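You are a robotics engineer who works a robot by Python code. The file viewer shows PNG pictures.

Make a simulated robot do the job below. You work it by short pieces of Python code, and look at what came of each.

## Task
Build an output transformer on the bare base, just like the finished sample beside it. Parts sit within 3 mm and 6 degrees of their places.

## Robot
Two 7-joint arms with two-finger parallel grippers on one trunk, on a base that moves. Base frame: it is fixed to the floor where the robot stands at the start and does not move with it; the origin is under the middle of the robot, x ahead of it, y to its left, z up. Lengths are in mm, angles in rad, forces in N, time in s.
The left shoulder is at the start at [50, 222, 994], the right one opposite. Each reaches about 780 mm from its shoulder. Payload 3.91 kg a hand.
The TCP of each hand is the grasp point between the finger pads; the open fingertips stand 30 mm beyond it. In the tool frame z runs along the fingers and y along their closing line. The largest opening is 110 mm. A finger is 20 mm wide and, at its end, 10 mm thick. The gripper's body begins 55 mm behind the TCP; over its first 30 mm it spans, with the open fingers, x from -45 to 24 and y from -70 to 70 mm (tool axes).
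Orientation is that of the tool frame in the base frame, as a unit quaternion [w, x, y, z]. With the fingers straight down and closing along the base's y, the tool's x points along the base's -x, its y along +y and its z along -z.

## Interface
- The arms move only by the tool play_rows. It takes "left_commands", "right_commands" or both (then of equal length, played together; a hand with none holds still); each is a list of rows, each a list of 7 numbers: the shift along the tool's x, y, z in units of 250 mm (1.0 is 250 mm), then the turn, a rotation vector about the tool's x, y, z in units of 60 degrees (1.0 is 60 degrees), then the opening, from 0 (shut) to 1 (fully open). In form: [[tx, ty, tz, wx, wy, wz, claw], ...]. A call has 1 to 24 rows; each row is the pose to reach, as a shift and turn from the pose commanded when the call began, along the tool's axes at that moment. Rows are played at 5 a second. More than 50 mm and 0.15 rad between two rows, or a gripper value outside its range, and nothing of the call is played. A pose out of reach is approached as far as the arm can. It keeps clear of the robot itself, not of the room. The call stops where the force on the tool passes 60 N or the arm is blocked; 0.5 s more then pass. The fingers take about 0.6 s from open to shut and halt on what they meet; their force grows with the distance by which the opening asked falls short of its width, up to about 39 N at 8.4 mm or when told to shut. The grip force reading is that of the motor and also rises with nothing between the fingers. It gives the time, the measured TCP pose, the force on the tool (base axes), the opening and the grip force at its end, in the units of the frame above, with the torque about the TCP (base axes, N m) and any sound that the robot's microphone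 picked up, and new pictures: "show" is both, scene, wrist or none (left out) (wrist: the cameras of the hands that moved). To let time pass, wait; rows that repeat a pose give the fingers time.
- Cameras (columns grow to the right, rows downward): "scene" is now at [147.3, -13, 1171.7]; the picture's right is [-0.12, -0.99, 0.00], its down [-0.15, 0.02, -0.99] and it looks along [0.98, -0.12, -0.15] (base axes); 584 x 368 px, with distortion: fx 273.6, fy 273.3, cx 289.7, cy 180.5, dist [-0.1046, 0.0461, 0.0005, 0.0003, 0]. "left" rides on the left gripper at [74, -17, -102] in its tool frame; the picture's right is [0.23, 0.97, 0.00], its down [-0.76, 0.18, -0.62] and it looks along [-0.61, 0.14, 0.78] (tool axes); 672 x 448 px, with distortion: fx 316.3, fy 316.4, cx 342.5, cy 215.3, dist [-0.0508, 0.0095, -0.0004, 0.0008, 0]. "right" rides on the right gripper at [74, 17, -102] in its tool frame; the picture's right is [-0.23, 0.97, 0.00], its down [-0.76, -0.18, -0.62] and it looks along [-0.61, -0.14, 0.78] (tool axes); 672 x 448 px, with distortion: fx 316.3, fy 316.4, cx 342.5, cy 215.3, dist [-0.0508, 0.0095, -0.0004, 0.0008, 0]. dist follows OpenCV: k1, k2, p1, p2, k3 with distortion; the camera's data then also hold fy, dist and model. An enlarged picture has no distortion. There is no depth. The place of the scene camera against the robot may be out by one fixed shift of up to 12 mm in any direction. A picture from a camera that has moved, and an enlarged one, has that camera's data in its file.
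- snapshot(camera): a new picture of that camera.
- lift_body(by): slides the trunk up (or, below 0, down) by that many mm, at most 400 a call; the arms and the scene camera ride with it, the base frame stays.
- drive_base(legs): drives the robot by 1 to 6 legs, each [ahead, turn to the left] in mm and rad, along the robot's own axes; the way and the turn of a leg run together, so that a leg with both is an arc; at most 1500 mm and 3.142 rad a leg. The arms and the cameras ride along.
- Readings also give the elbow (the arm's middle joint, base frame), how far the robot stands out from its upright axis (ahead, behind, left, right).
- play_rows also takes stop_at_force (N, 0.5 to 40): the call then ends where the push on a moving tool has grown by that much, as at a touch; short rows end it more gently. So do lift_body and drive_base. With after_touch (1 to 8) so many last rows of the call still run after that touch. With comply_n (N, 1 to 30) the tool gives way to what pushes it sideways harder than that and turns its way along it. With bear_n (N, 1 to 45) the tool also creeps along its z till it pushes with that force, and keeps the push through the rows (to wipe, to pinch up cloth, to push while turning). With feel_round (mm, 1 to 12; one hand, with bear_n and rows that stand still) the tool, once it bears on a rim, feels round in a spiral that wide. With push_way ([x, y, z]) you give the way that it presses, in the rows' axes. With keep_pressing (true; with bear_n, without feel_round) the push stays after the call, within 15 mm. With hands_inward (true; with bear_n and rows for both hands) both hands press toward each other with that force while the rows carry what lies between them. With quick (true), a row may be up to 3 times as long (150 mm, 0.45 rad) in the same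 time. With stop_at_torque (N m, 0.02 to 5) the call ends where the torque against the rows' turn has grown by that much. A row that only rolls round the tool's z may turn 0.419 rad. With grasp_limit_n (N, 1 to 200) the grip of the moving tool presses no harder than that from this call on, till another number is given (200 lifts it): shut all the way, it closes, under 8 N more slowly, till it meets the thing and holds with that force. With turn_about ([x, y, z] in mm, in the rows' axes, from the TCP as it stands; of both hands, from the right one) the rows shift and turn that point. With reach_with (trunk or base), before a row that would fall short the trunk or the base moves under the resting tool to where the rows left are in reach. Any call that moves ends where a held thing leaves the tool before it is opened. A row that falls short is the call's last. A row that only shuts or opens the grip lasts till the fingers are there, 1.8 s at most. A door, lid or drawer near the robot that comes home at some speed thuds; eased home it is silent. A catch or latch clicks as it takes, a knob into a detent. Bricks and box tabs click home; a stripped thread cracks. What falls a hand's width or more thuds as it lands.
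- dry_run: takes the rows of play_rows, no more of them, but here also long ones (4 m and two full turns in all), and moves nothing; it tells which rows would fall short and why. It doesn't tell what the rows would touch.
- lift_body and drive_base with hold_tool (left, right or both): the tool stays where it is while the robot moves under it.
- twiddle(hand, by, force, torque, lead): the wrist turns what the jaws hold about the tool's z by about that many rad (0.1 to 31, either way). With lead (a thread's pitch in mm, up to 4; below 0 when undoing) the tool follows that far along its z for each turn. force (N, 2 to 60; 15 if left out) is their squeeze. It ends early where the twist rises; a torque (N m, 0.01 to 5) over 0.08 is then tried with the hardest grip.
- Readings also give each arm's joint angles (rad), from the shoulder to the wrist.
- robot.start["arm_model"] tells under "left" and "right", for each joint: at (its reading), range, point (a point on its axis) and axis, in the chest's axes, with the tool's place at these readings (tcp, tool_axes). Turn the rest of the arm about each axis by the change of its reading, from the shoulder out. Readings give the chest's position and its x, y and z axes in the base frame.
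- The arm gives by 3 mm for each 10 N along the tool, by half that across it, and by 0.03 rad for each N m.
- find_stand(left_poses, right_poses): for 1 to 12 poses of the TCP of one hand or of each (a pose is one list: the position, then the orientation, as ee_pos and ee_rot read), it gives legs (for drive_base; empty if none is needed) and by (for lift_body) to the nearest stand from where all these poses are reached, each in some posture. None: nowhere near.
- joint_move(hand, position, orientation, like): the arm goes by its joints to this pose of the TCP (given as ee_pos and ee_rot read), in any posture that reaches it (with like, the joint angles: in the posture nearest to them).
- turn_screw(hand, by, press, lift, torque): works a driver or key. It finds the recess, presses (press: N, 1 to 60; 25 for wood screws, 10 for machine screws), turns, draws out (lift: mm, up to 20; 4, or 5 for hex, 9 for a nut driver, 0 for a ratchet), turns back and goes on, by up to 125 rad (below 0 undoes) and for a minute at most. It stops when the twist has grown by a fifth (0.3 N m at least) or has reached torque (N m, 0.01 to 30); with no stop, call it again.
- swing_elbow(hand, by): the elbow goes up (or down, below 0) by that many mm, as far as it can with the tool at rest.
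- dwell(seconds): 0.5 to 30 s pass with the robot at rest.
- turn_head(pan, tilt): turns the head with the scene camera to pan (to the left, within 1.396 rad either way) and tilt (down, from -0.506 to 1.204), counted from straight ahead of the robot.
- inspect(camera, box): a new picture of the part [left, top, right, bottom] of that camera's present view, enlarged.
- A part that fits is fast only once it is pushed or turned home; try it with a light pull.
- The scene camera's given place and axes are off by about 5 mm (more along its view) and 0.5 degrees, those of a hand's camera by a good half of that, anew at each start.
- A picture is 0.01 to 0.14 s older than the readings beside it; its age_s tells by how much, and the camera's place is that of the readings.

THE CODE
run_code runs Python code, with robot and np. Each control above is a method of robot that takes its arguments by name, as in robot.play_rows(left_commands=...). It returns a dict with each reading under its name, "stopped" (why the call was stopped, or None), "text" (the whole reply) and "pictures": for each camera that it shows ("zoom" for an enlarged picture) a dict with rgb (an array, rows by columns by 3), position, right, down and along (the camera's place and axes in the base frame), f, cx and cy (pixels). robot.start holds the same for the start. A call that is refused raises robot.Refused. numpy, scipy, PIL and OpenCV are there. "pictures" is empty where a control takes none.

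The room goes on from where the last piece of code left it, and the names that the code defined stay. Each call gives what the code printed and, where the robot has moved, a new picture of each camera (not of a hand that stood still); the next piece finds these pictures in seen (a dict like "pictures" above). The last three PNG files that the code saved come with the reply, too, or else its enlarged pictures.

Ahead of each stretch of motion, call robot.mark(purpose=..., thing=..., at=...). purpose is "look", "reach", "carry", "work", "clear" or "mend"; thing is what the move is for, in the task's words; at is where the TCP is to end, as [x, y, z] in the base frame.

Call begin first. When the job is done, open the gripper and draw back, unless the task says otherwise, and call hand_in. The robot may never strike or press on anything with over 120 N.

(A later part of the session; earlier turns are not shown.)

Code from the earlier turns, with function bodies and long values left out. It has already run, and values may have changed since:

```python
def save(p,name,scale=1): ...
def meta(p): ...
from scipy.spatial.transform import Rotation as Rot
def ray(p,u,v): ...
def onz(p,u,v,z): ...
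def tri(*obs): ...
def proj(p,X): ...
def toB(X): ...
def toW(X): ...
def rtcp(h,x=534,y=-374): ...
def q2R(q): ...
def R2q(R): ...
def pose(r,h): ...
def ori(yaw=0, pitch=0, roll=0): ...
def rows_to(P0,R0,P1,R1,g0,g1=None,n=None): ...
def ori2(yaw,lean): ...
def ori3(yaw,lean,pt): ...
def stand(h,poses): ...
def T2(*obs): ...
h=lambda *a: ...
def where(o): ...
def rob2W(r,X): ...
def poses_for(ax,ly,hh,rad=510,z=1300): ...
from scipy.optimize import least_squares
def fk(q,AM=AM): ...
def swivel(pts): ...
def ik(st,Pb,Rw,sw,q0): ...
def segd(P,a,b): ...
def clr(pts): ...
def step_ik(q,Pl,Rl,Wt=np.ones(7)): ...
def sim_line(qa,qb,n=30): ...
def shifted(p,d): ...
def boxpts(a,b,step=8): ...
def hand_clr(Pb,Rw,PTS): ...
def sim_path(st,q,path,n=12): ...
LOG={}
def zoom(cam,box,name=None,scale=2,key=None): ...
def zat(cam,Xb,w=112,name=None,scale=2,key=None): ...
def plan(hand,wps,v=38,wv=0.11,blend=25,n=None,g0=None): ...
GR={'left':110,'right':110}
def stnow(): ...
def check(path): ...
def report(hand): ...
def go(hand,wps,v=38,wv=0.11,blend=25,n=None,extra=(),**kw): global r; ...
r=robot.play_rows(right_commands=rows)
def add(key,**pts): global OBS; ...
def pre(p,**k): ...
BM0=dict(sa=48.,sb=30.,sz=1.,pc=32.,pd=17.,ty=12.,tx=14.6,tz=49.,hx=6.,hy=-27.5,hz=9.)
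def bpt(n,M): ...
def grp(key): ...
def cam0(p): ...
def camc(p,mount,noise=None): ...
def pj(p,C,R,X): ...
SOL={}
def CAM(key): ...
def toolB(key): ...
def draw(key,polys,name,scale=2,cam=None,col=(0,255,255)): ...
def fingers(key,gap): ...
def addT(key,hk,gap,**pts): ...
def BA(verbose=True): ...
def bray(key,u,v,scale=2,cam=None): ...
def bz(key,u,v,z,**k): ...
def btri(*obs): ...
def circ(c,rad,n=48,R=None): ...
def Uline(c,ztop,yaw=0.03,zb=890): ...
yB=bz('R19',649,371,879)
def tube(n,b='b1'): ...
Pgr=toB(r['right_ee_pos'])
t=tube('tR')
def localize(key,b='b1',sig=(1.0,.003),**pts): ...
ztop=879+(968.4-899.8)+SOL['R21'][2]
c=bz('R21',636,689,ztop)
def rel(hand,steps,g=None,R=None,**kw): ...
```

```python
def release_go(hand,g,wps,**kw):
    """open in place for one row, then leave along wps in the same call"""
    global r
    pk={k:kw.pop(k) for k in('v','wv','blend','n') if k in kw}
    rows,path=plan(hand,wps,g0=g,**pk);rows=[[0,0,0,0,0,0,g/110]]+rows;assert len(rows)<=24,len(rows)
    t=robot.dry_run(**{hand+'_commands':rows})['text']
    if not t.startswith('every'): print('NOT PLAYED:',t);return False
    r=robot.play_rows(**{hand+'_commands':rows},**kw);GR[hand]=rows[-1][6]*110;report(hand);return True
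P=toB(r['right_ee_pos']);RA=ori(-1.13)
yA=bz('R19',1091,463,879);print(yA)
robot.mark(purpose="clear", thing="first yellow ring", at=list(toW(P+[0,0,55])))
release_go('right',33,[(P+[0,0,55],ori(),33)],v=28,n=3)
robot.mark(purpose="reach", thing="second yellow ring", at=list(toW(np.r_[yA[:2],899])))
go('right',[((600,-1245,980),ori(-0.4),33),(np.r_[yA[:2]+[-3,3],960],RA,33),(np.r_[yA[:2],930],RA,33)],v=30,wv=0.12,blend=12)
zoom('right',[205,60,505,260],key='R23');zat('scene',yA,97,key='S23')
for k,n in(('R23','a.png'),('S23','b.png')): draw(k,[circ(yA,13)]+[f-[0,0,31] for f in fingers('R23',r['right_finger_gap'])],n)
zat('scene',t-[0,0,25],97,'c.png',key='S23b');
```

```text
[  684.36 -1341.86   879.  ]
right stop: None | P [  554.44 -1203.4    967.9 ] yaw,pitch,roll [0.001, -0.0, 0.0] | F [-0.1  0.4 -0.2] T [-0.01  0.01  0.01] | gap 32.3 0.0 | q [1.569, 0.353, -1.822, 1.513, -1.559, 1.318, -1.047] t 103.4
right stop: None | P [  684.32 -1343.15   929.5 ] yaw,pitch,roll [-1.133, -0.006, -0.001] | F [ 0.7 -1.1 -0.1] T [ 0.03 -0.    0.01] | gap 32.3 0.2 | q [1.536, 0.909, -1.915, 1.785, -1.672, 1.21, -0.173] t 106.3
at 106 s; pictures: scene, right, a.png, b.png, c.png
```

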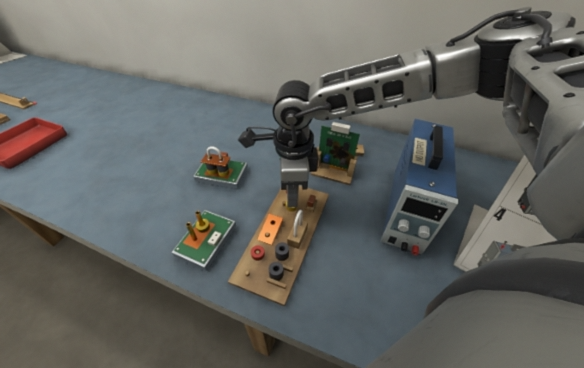

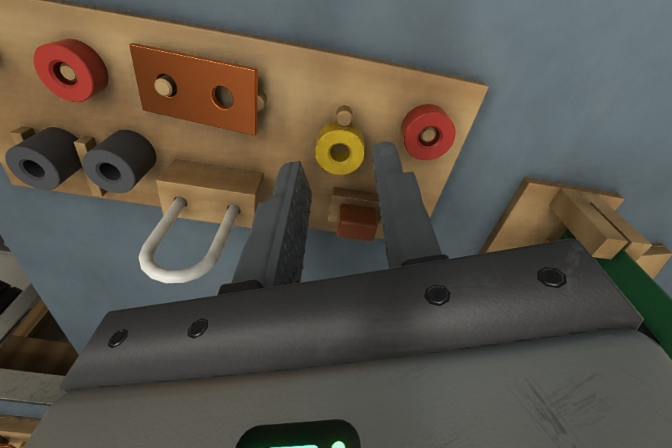

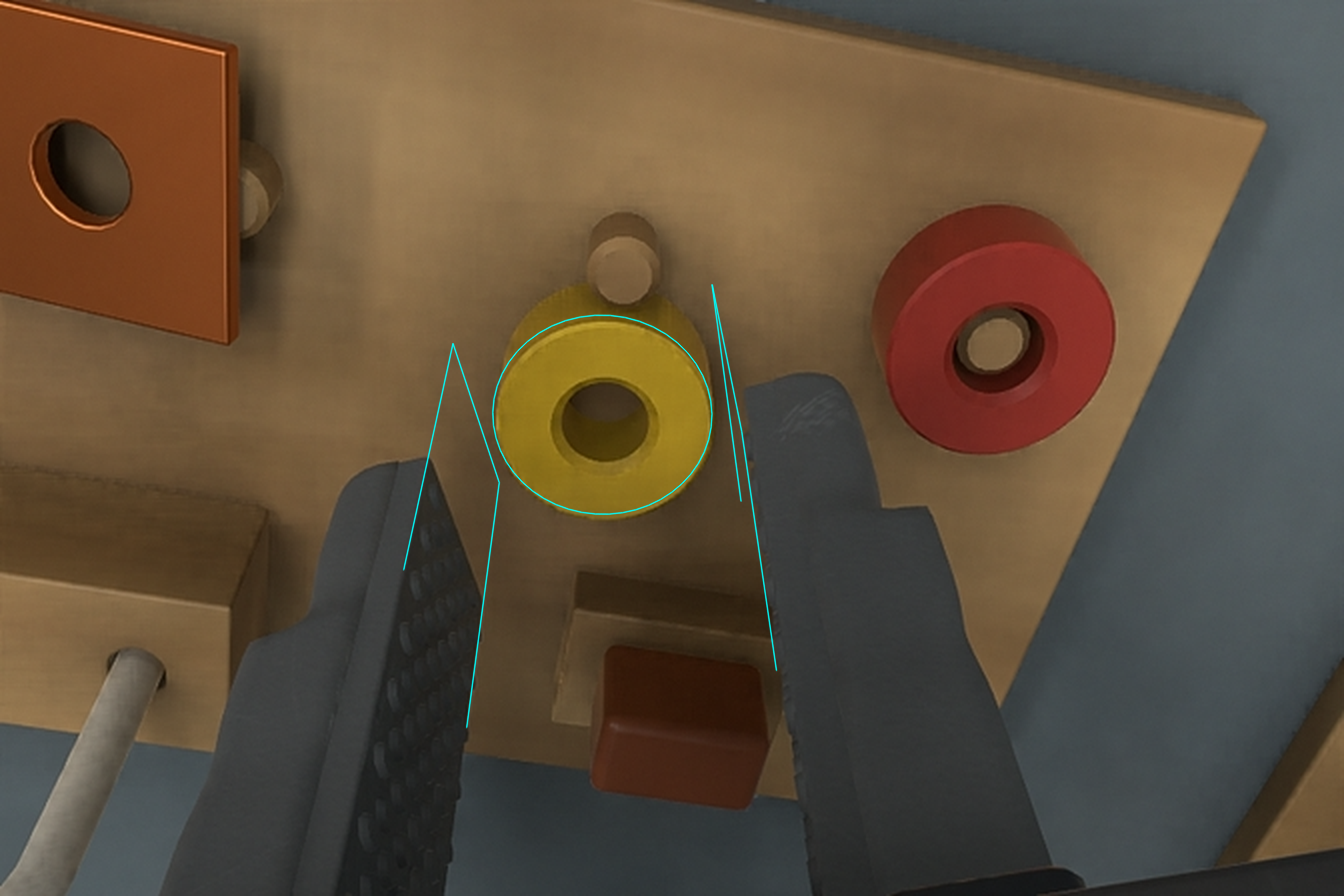

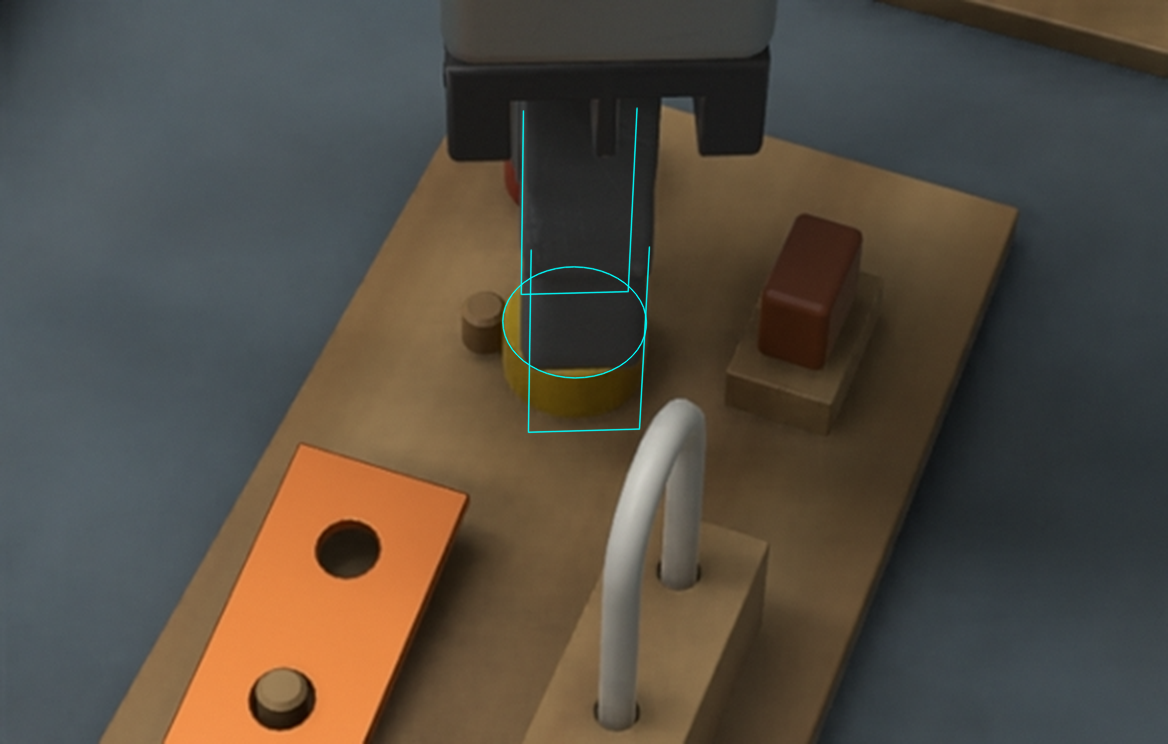

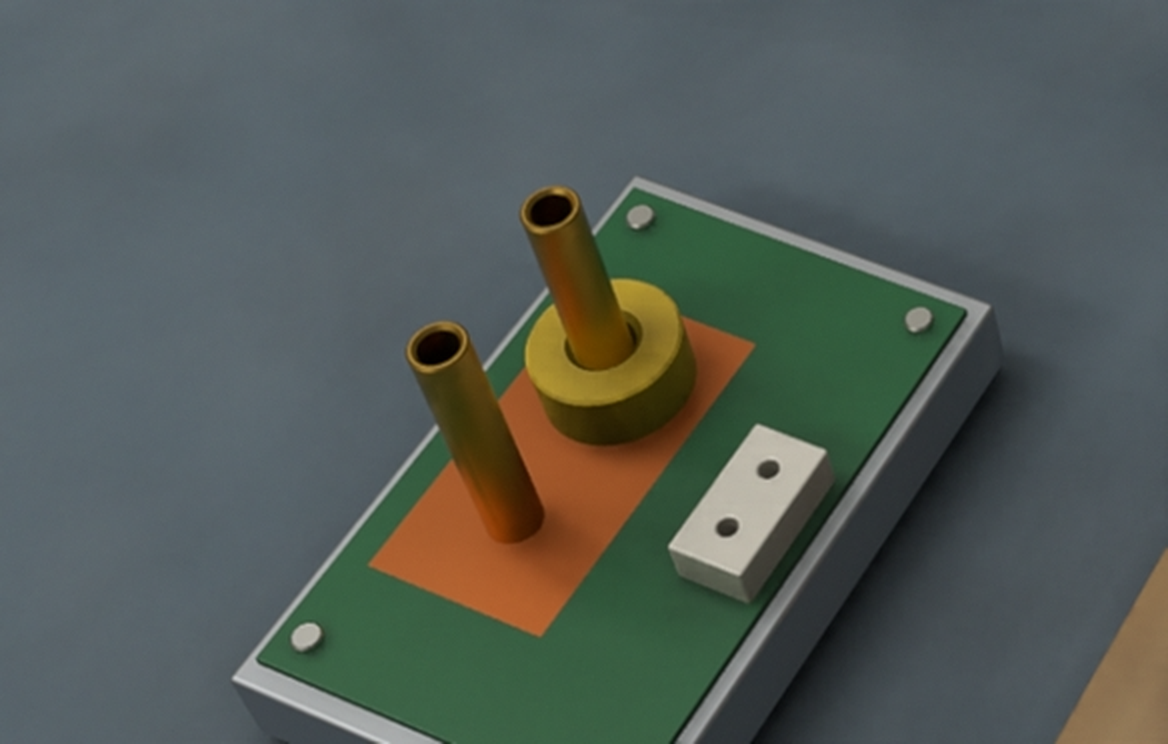

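```python
zoom('right',[100,25,295,155],key='R23pl');zoom('right',[100,150,310,290],key='R23u');zoom('right',[298,175,410,250],key='R23cap');zoom('right',[0,20,285,210],key='R23g')
add('R23',yA=(605,425),peg2=(624,276),red2peg=(994,343),plFL=(227,54),plFR=(229,344),plHF=(81,174))
yA=bz('R23',605,425,879);print(yA)
go('right',[(np.r_[yA[:2],899.5],RA,33)],v=18,extra=(10,))
assert 22<r['right_finger_gap']<27.5
Pgr=toB(r['right_ee_pos']);t=tube('tL')
robot.mark(purpose="carry", thing="second yellow ring", at=list(toW([t[0],t[1],912.5])))
go('right',[(Pgr+[0,0,35],RA,10),(Pgr+[-25,35,75],ori(-0.9),10),((t[0]+8,t[1]-6,984),ori(-0.02),10),((t[0],t[1],968),ori(),10)],v=28,wv=0.115,blend=10)
zoom('right',[170,0,530,240],'a.png',key='R25');zat('scene',t,97,'b.png',key='S25');
```

```text
[  684.87 -1342.54   879.  ]
right stop: None | P [  686.39 -1341.93   898.3 ] yaw,pitch,roll [-1.127, 0.002, 0.0] | F [-0.3  0.4  1.7] T [ 0.01 -0.    0.07] | gap 24.9 18.5 | q [1.473, 0.878, -1.93, 1.733, -1.712, 1.155, -0.178] t 108.2
right stop: None | P [  523.75 -1200.37   968.7 ] yaw,pitch,roll [-0.004, -0.001, -0.006] | F [-0.2  0.2 -1.1] T [ 0.03 -0.03 -0.02] | gap 25.0 17.6 | q [1.557, 0.298, -1.803, 1.531, -1.571, 1.337, -0.965] t 111.3
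at 111 s; pictures: scene, right, a.png, b.png
```

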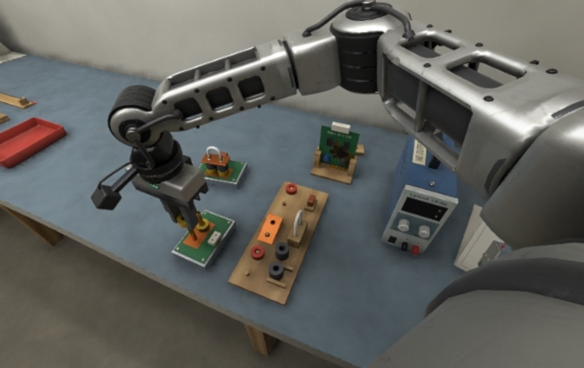

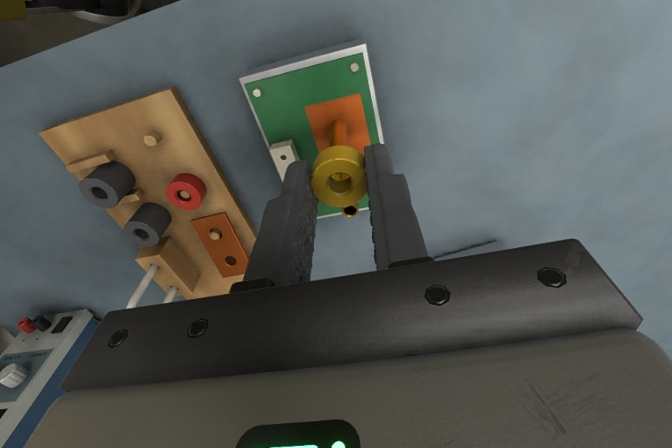

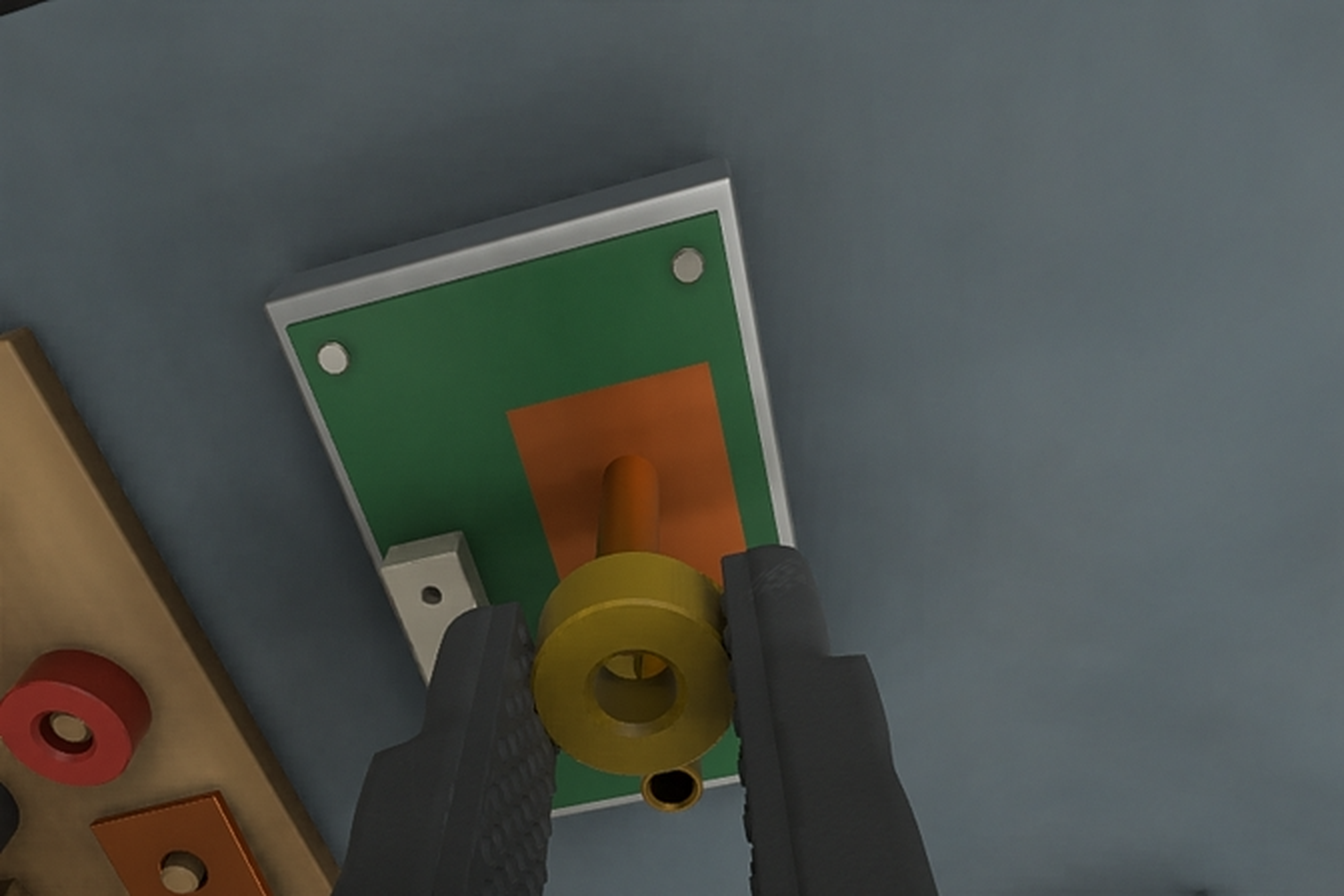

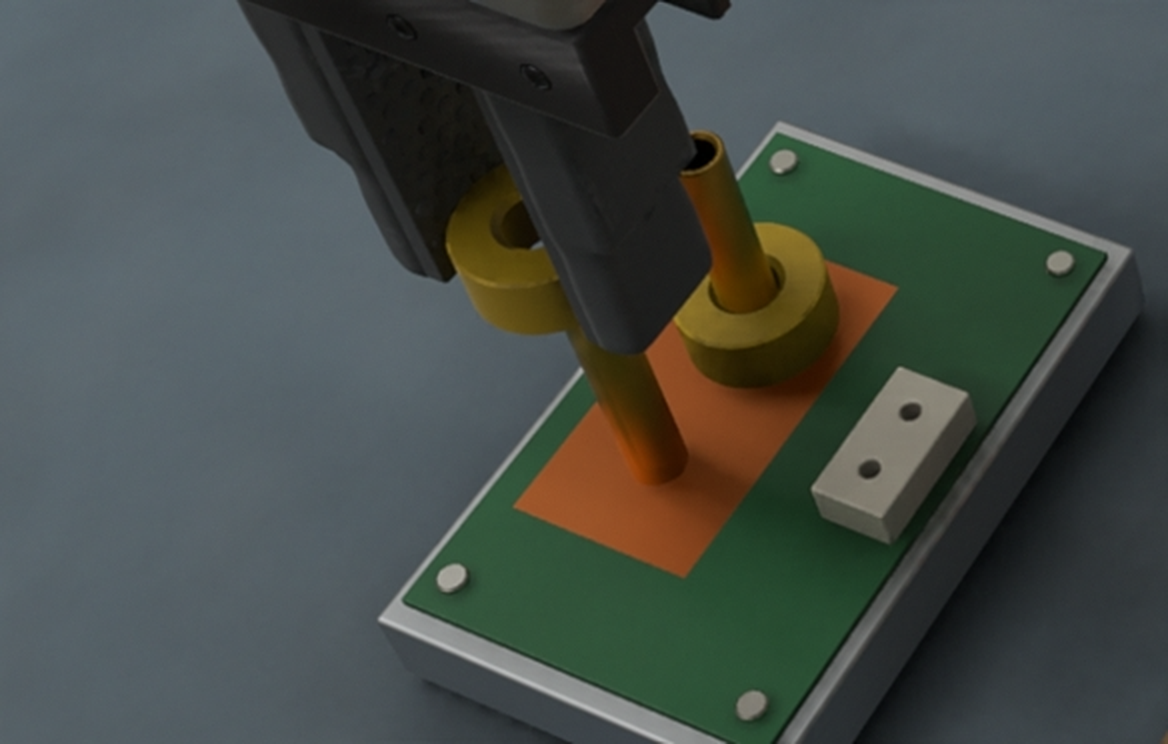

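```python
localize('R25',sFL=(332,358),sBL=(688,266),pFL=(507,411),pBL=(709,362),hL=(431,595),tR=(672,790))
localize('S25',hL=(869,469),hR=(910,411),sFR=(1060,262),sBR=(783,160),sBL=(452,577),sFL=(751,704),pBL=(514,507),pFL=(685,577),pFR=(897,287))
c=bz('R25',635,691,879+(968.7-899.3)+SOL['R25'][2]);print(c,c-tube('tL'))
for k,n in(('R25','a.png'),('S25','b.png')): draw(k,[circ(c-[0,0,.5],13),circ(c-[0,0,11.5],13),circ(c,6.5),circ(tube('tL'),4.5),circ(tube('tR'),4.5)],n)
```

```text
R25 pose corr [-0.2527, 0.0273, 0.2875, -0.0013, -0.0011, 0.0002] max res px 0.46
S25 pose corr [0.634, -0.1317, -0.0176, -0.0001, 0.0001, 0.0013] max res px 0.54
[  524.59 -1200.15   948.69] [-1.58  2.08 19.22]
at 111 s; pictures: a.png, b.png
```

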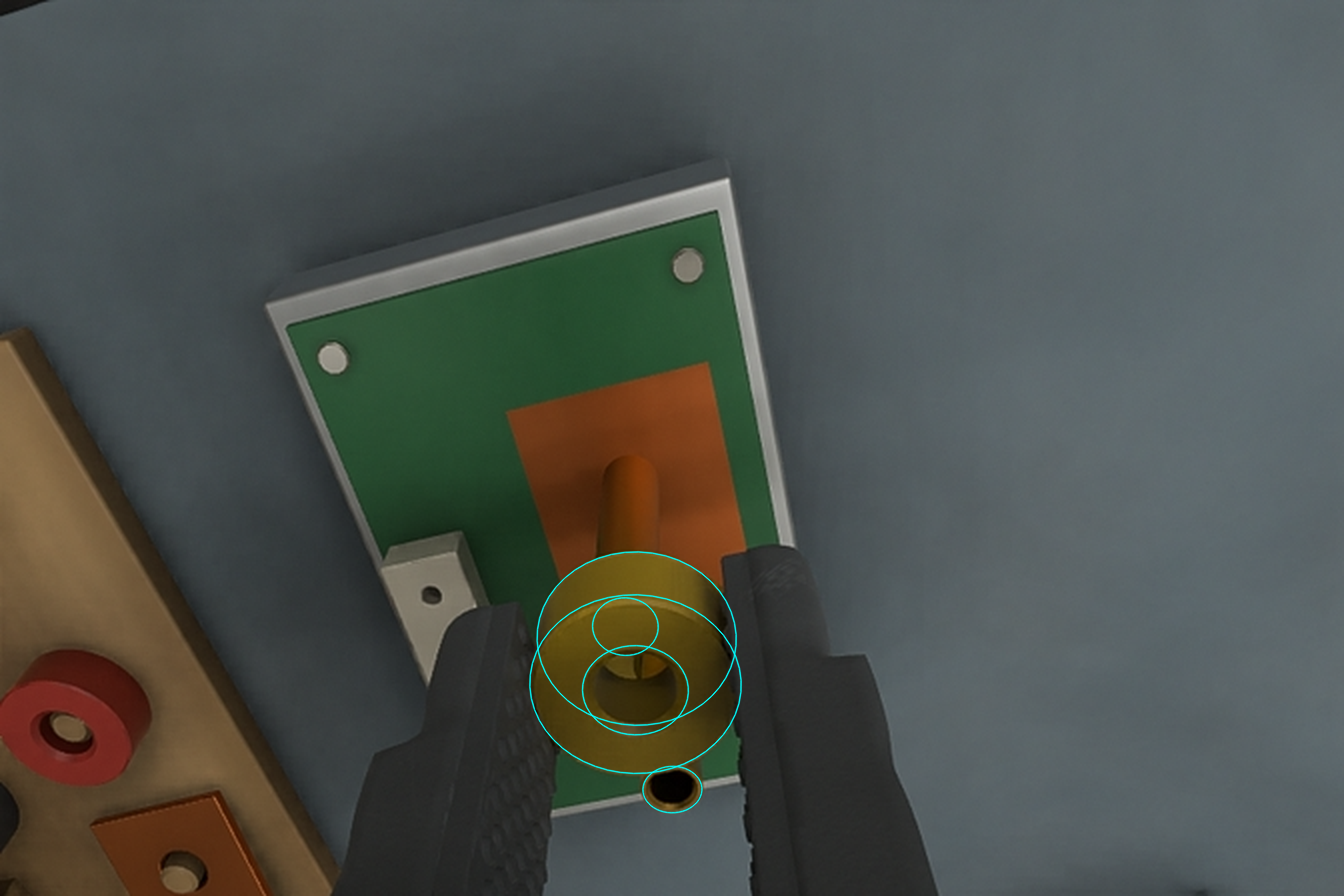

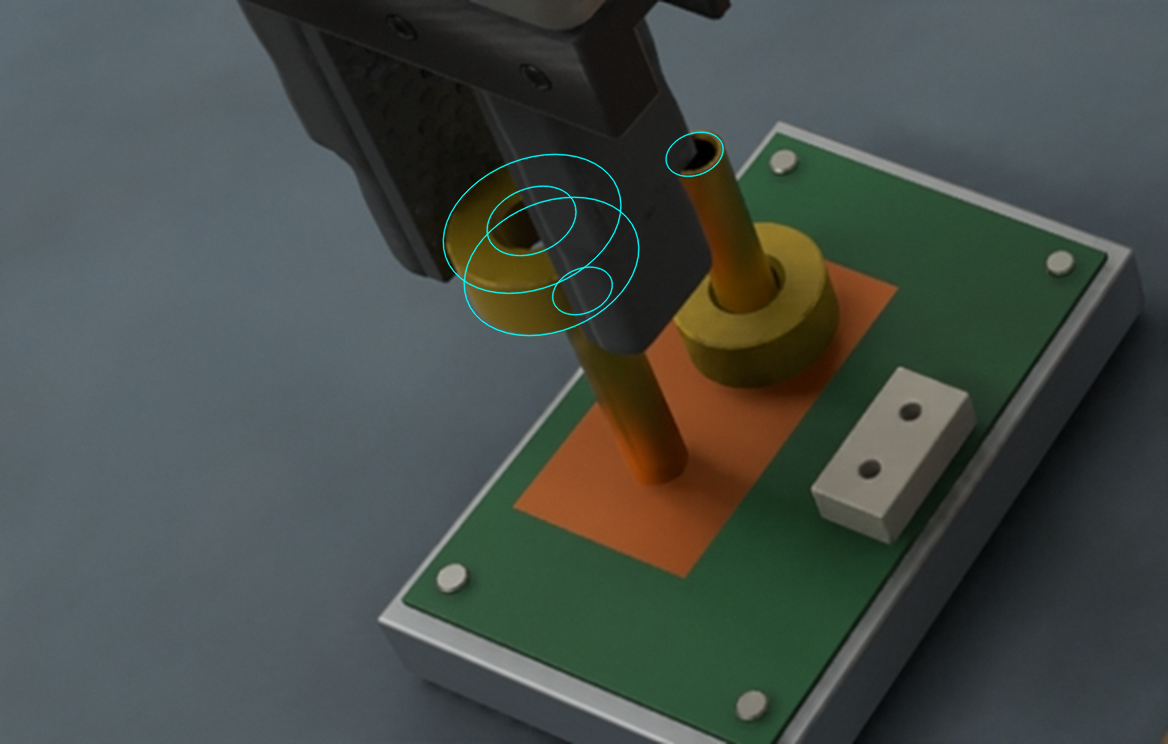

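```python
rel('right',[(1.5,-2.0,-3),(1.5,-2.0,-56)],v=5,blend=0.8,stop_at_force=6)
zoom('right',[170,0,530,240],'a.png',key='R26');zat('scene',t,97,'b.png',key='S26');
```

```text
right stop: None | P [  527.07 -1201.08   912.6 ] yaw,pitch,roll [-0.004, 0.003, -0.004] | F [ 0.5 -0.  -0.4] T [0.   0.01 0.01] | gap 25.0 18.0 | q [1.457, 0.276, -1.859, 1.473, -1.653, 1.248, -0.976] t 114.5
at 115 s; pictures: scene, right, a.png, b.png
```

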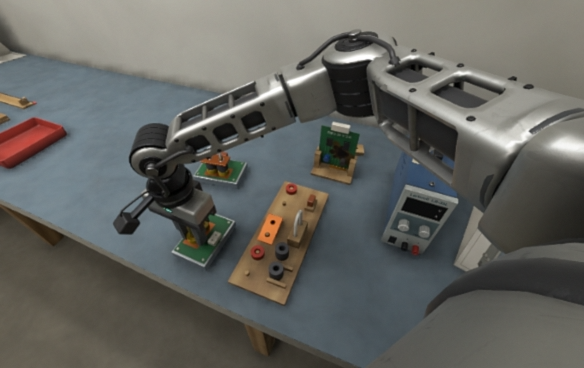

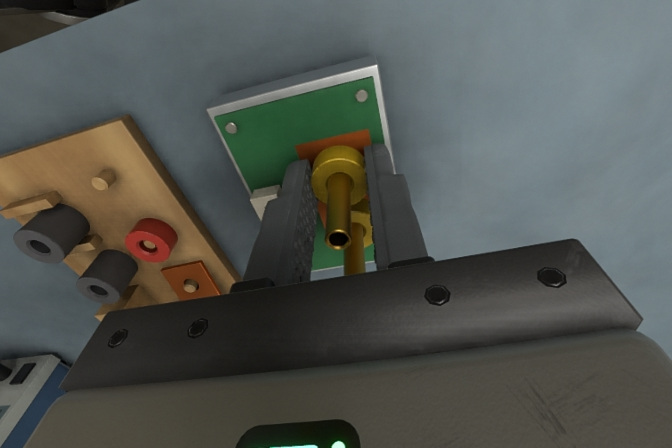

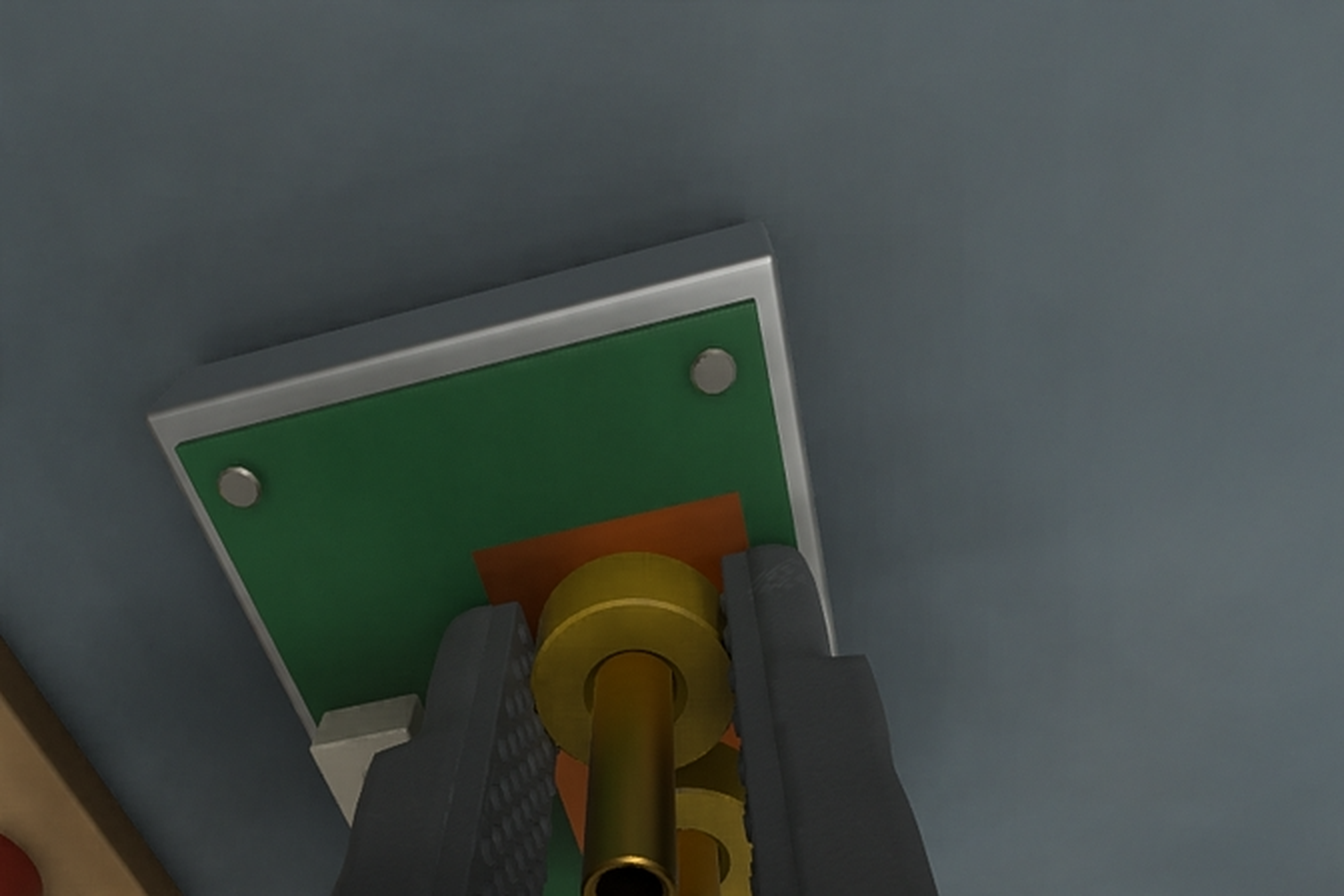

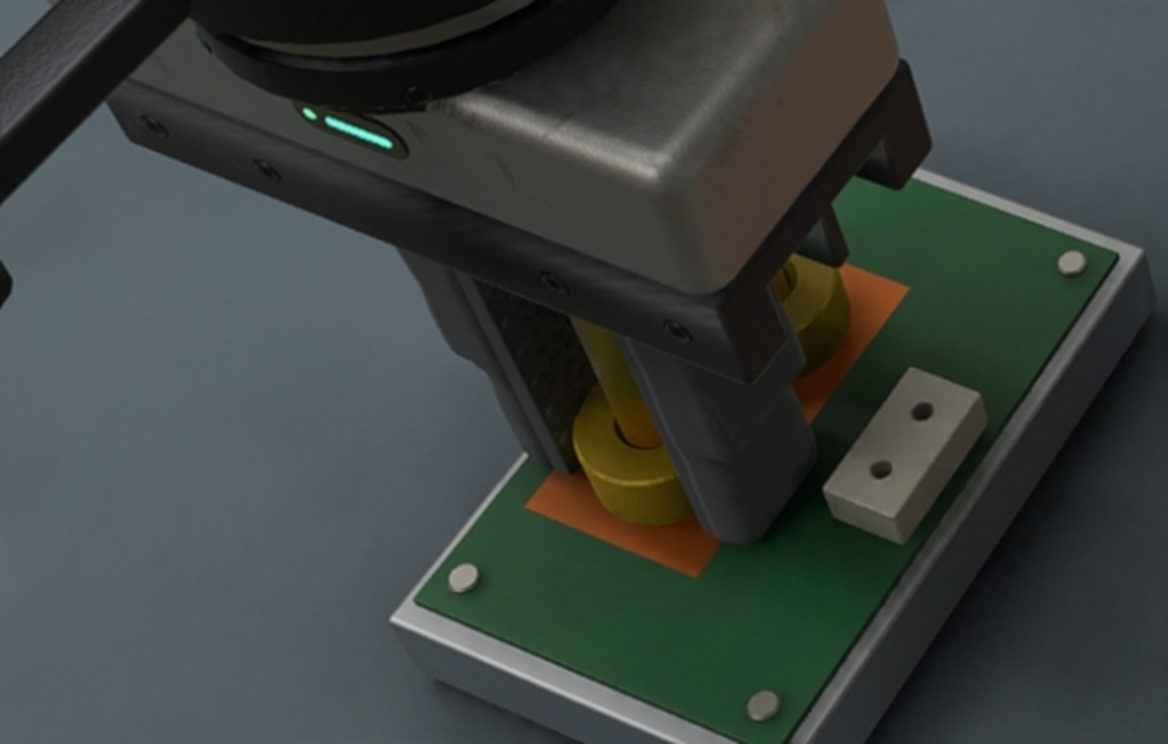

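```python
P=toB(r['right_ee_pos'])
robot.mark(purpose="clear", thing="second yellow ring", at=list(toW(P+[0,0,55])))
release_go('right',33,[(P+[0,0,55],ori(),37)],n=3)
g=SOL['g2'][:2]+[-0.3,-0.3]
robot.mark(purpose="reach", thing="first grey core", at=list(toW(np.r_[g,906])))
go('right',[(np.r_[g+[-3,12],966],ori(),37),(np.r_[g,940],ori(),37),(np.r_[g,906],ori(),37)],v=28,blend=10)
zoom('right',[205,60,505,260],'c.png',key='R27')
P=toB(r['right_ee_pos']);print(P[:2]-g)
assert r['stopped'] is None and np.abs(P[:2]-g).max()<3 and np.linalg.norm(r['right_wrist_force'])<3
def grip(hand,g,**kw):
    global r
    r=robot.play_rows(**{hand+'_commands':[[0,0,0,0,0,0,g/110]]},**kw);GR[hand]=g;report(hand)
grip('right',10)
assert 22<r['right_finger_gap']<27.5
Pgr=toB(r['right_ee_pos']);t=tube('tR')
robot.mark(purpose="carry", thing="first grey core", at=list(toW([t[0],t[1],931])))
go('right',[(Pgr+[0,0,35],ori(),10),(Pgr+[-3,45,78],ori(),10),((t[0]+1,t[1]-12,990),ori(),10),((t[0],t[1]-1,975),ori(),10)],v=28,blend=10)
zoom('right',[170,0,530,240],'a.png',key='R28');zat('scene',t,97,'b.png',key='S28');
```

```text
right stop: None | P [  527.29 -1203.13   966.6 ] yaw,pitch,roll [-0.002, 0.003, -0.004] | F [ 0.7  0.1 -0.6] T [-0.02  0.01  0.02] | gap 35.8 0.1 | q [1.569, 0.305, -1.819, 1.541, -1.566, 1.326, -0.965] t 116.0
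right stop: None | P [  569.29 -1368.44   906.9 ] yaw,pitch,roll [0.005, -0.001, 0.007] | F [1.1 0.  0.2] T [ 0.01 -0.01 -0.02] | gap 35.8 0.0 | q [1.506, 0.808, -2.011, 2.107, -1.878, 1.175, -0.84] t 118.4
[0.9 1.2]
right stop: None | P [  569.23 -1368.35   906.8 ] yaw,pitch,roll [0.005, -0.001, 0.007] | F [-0.   1.1  0.4] T [0.02 0.   0.  ] | gap 25.1 19.3 | q [1.506, 0.808, -2.011, 2.107, -1.878, 1.175, -0.84] t 119.2
   > left_mean force: [0.1, 0.15, -0.17]
   > right_mean force: [-0.1, 0.26, 0.17]
right stop: None | P [  554.55 -1203.56   973.2 ] yaw,pitch,roll [-0.001, -0.001, 0.003] | F [-0.  -0.6 -0.5] T [ 0.03 -0.02  0.02] | gap 25.1 18.9 | q [1.595, 0.354, -1.831, 1.522, -1.534, 1.321, -1.042] t 121.7
at 122 s; pictures: scene, right, c.png, a.png, b.png
```

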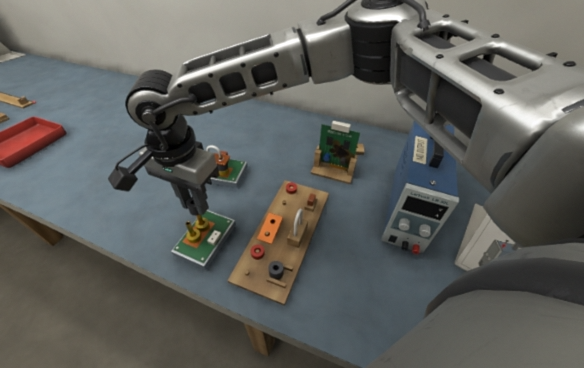

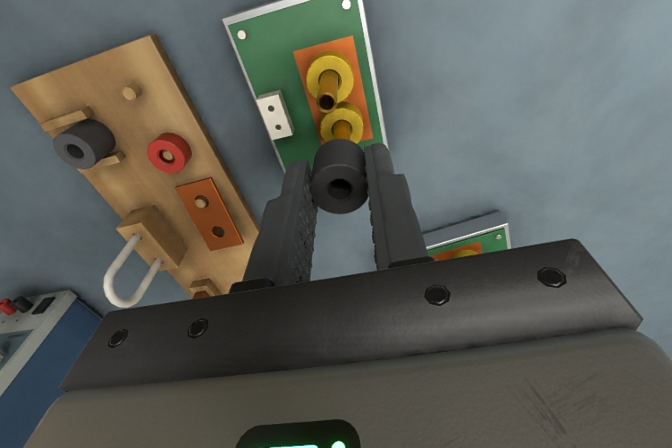

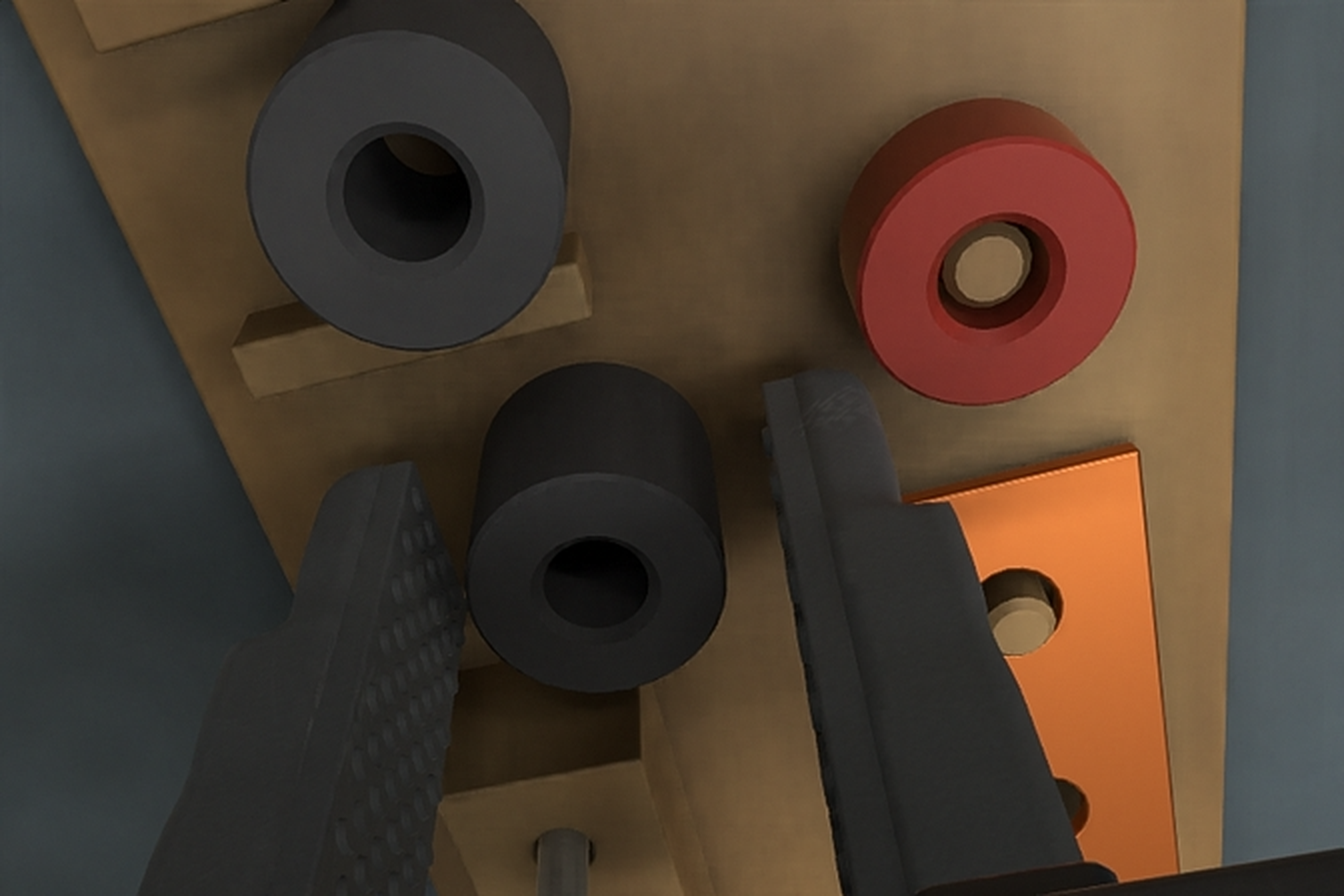

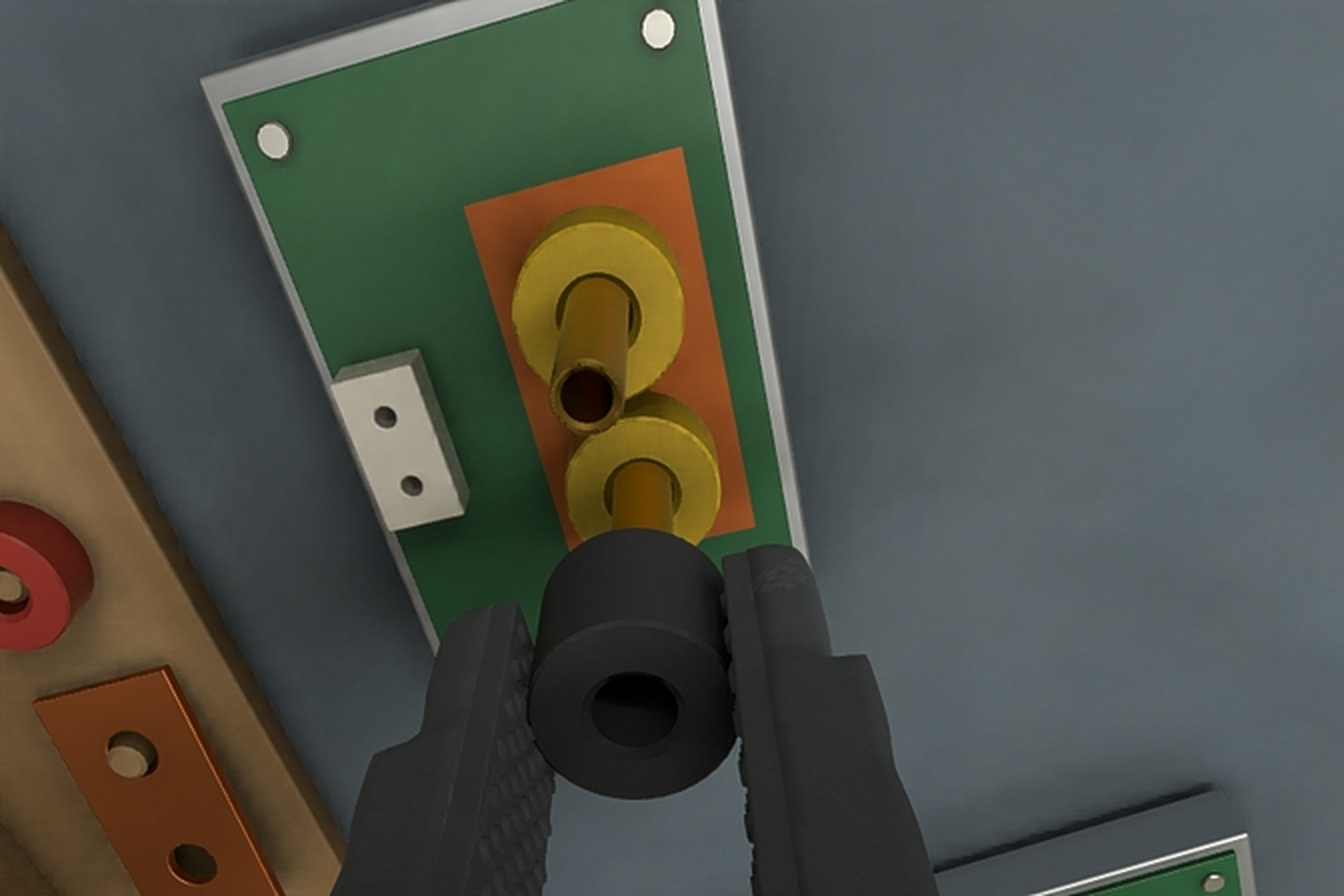

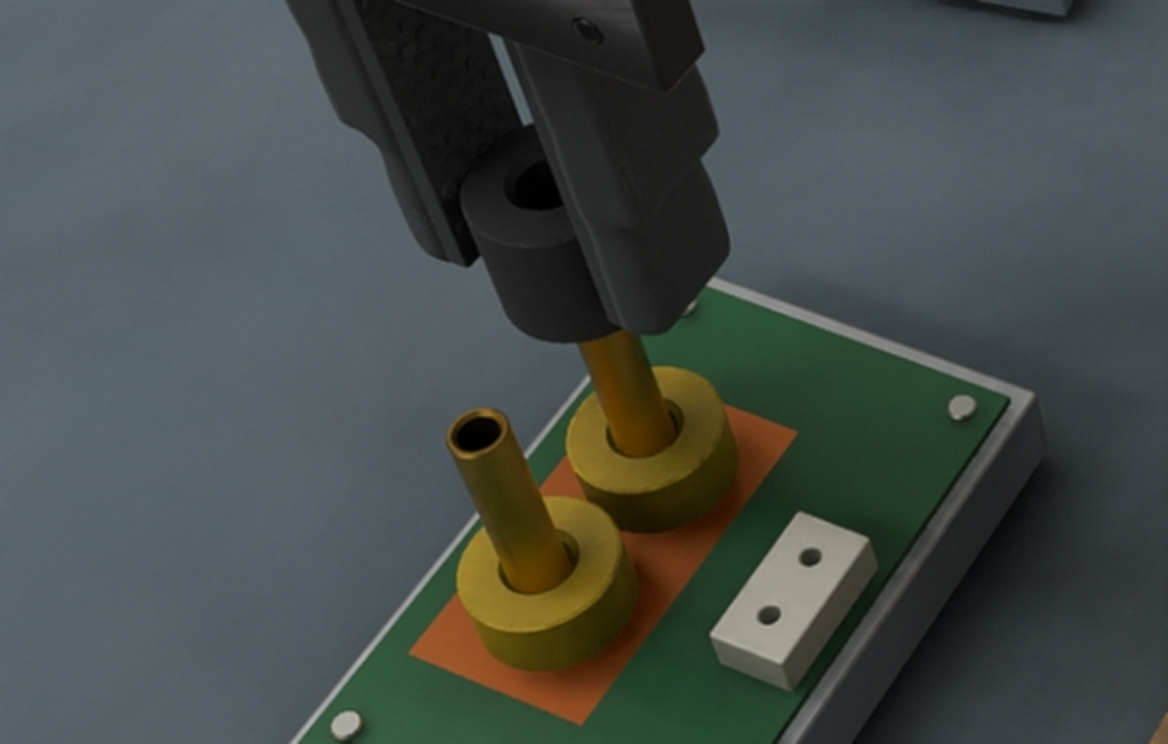

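```python
localize('R28',sFL=(273,141),sBL=(658,28),pFL=(464,207),pBL=(682,147),pBR=(755,526),hL=(385,417),hR=(412,486),tL=(586,397))
localize('S28',tL=(477,434),hL=(769,615),hR=(810,557),sFR=(961,406),sBL=(346,724),pBL=(409,654),pFL=(582,725),pFR=(798,432))
c=bz('R28',634,713,891+(973.2-906.8)+SOL['R28'][2]);print(c,c-tube('tR'))
for k,n in(('R28','a.png'),('S28','b.png')): draw(k,[circ(c-[0,0,.5],12.9),circ(c-[0,0,23.5],12.9),circ(c,6.5),circ(tube('tL'),4.5),circ(tube('tR'),4.5)],n)
```

```text
R28 pose corr [0.7542, 1.0016, 0.6936, -0.0007, 0.001, -0.0019] max res px 0.36
S28 pose corr [0.3827, -0.4063, 0.1462, 0.0002, 0.0002, 0.0008] max res px 0.7
[  554.95 -1202.98   958.09] [-0.32 -0.77 28.63]
at 122 s; pictures: a.png, b.png
```

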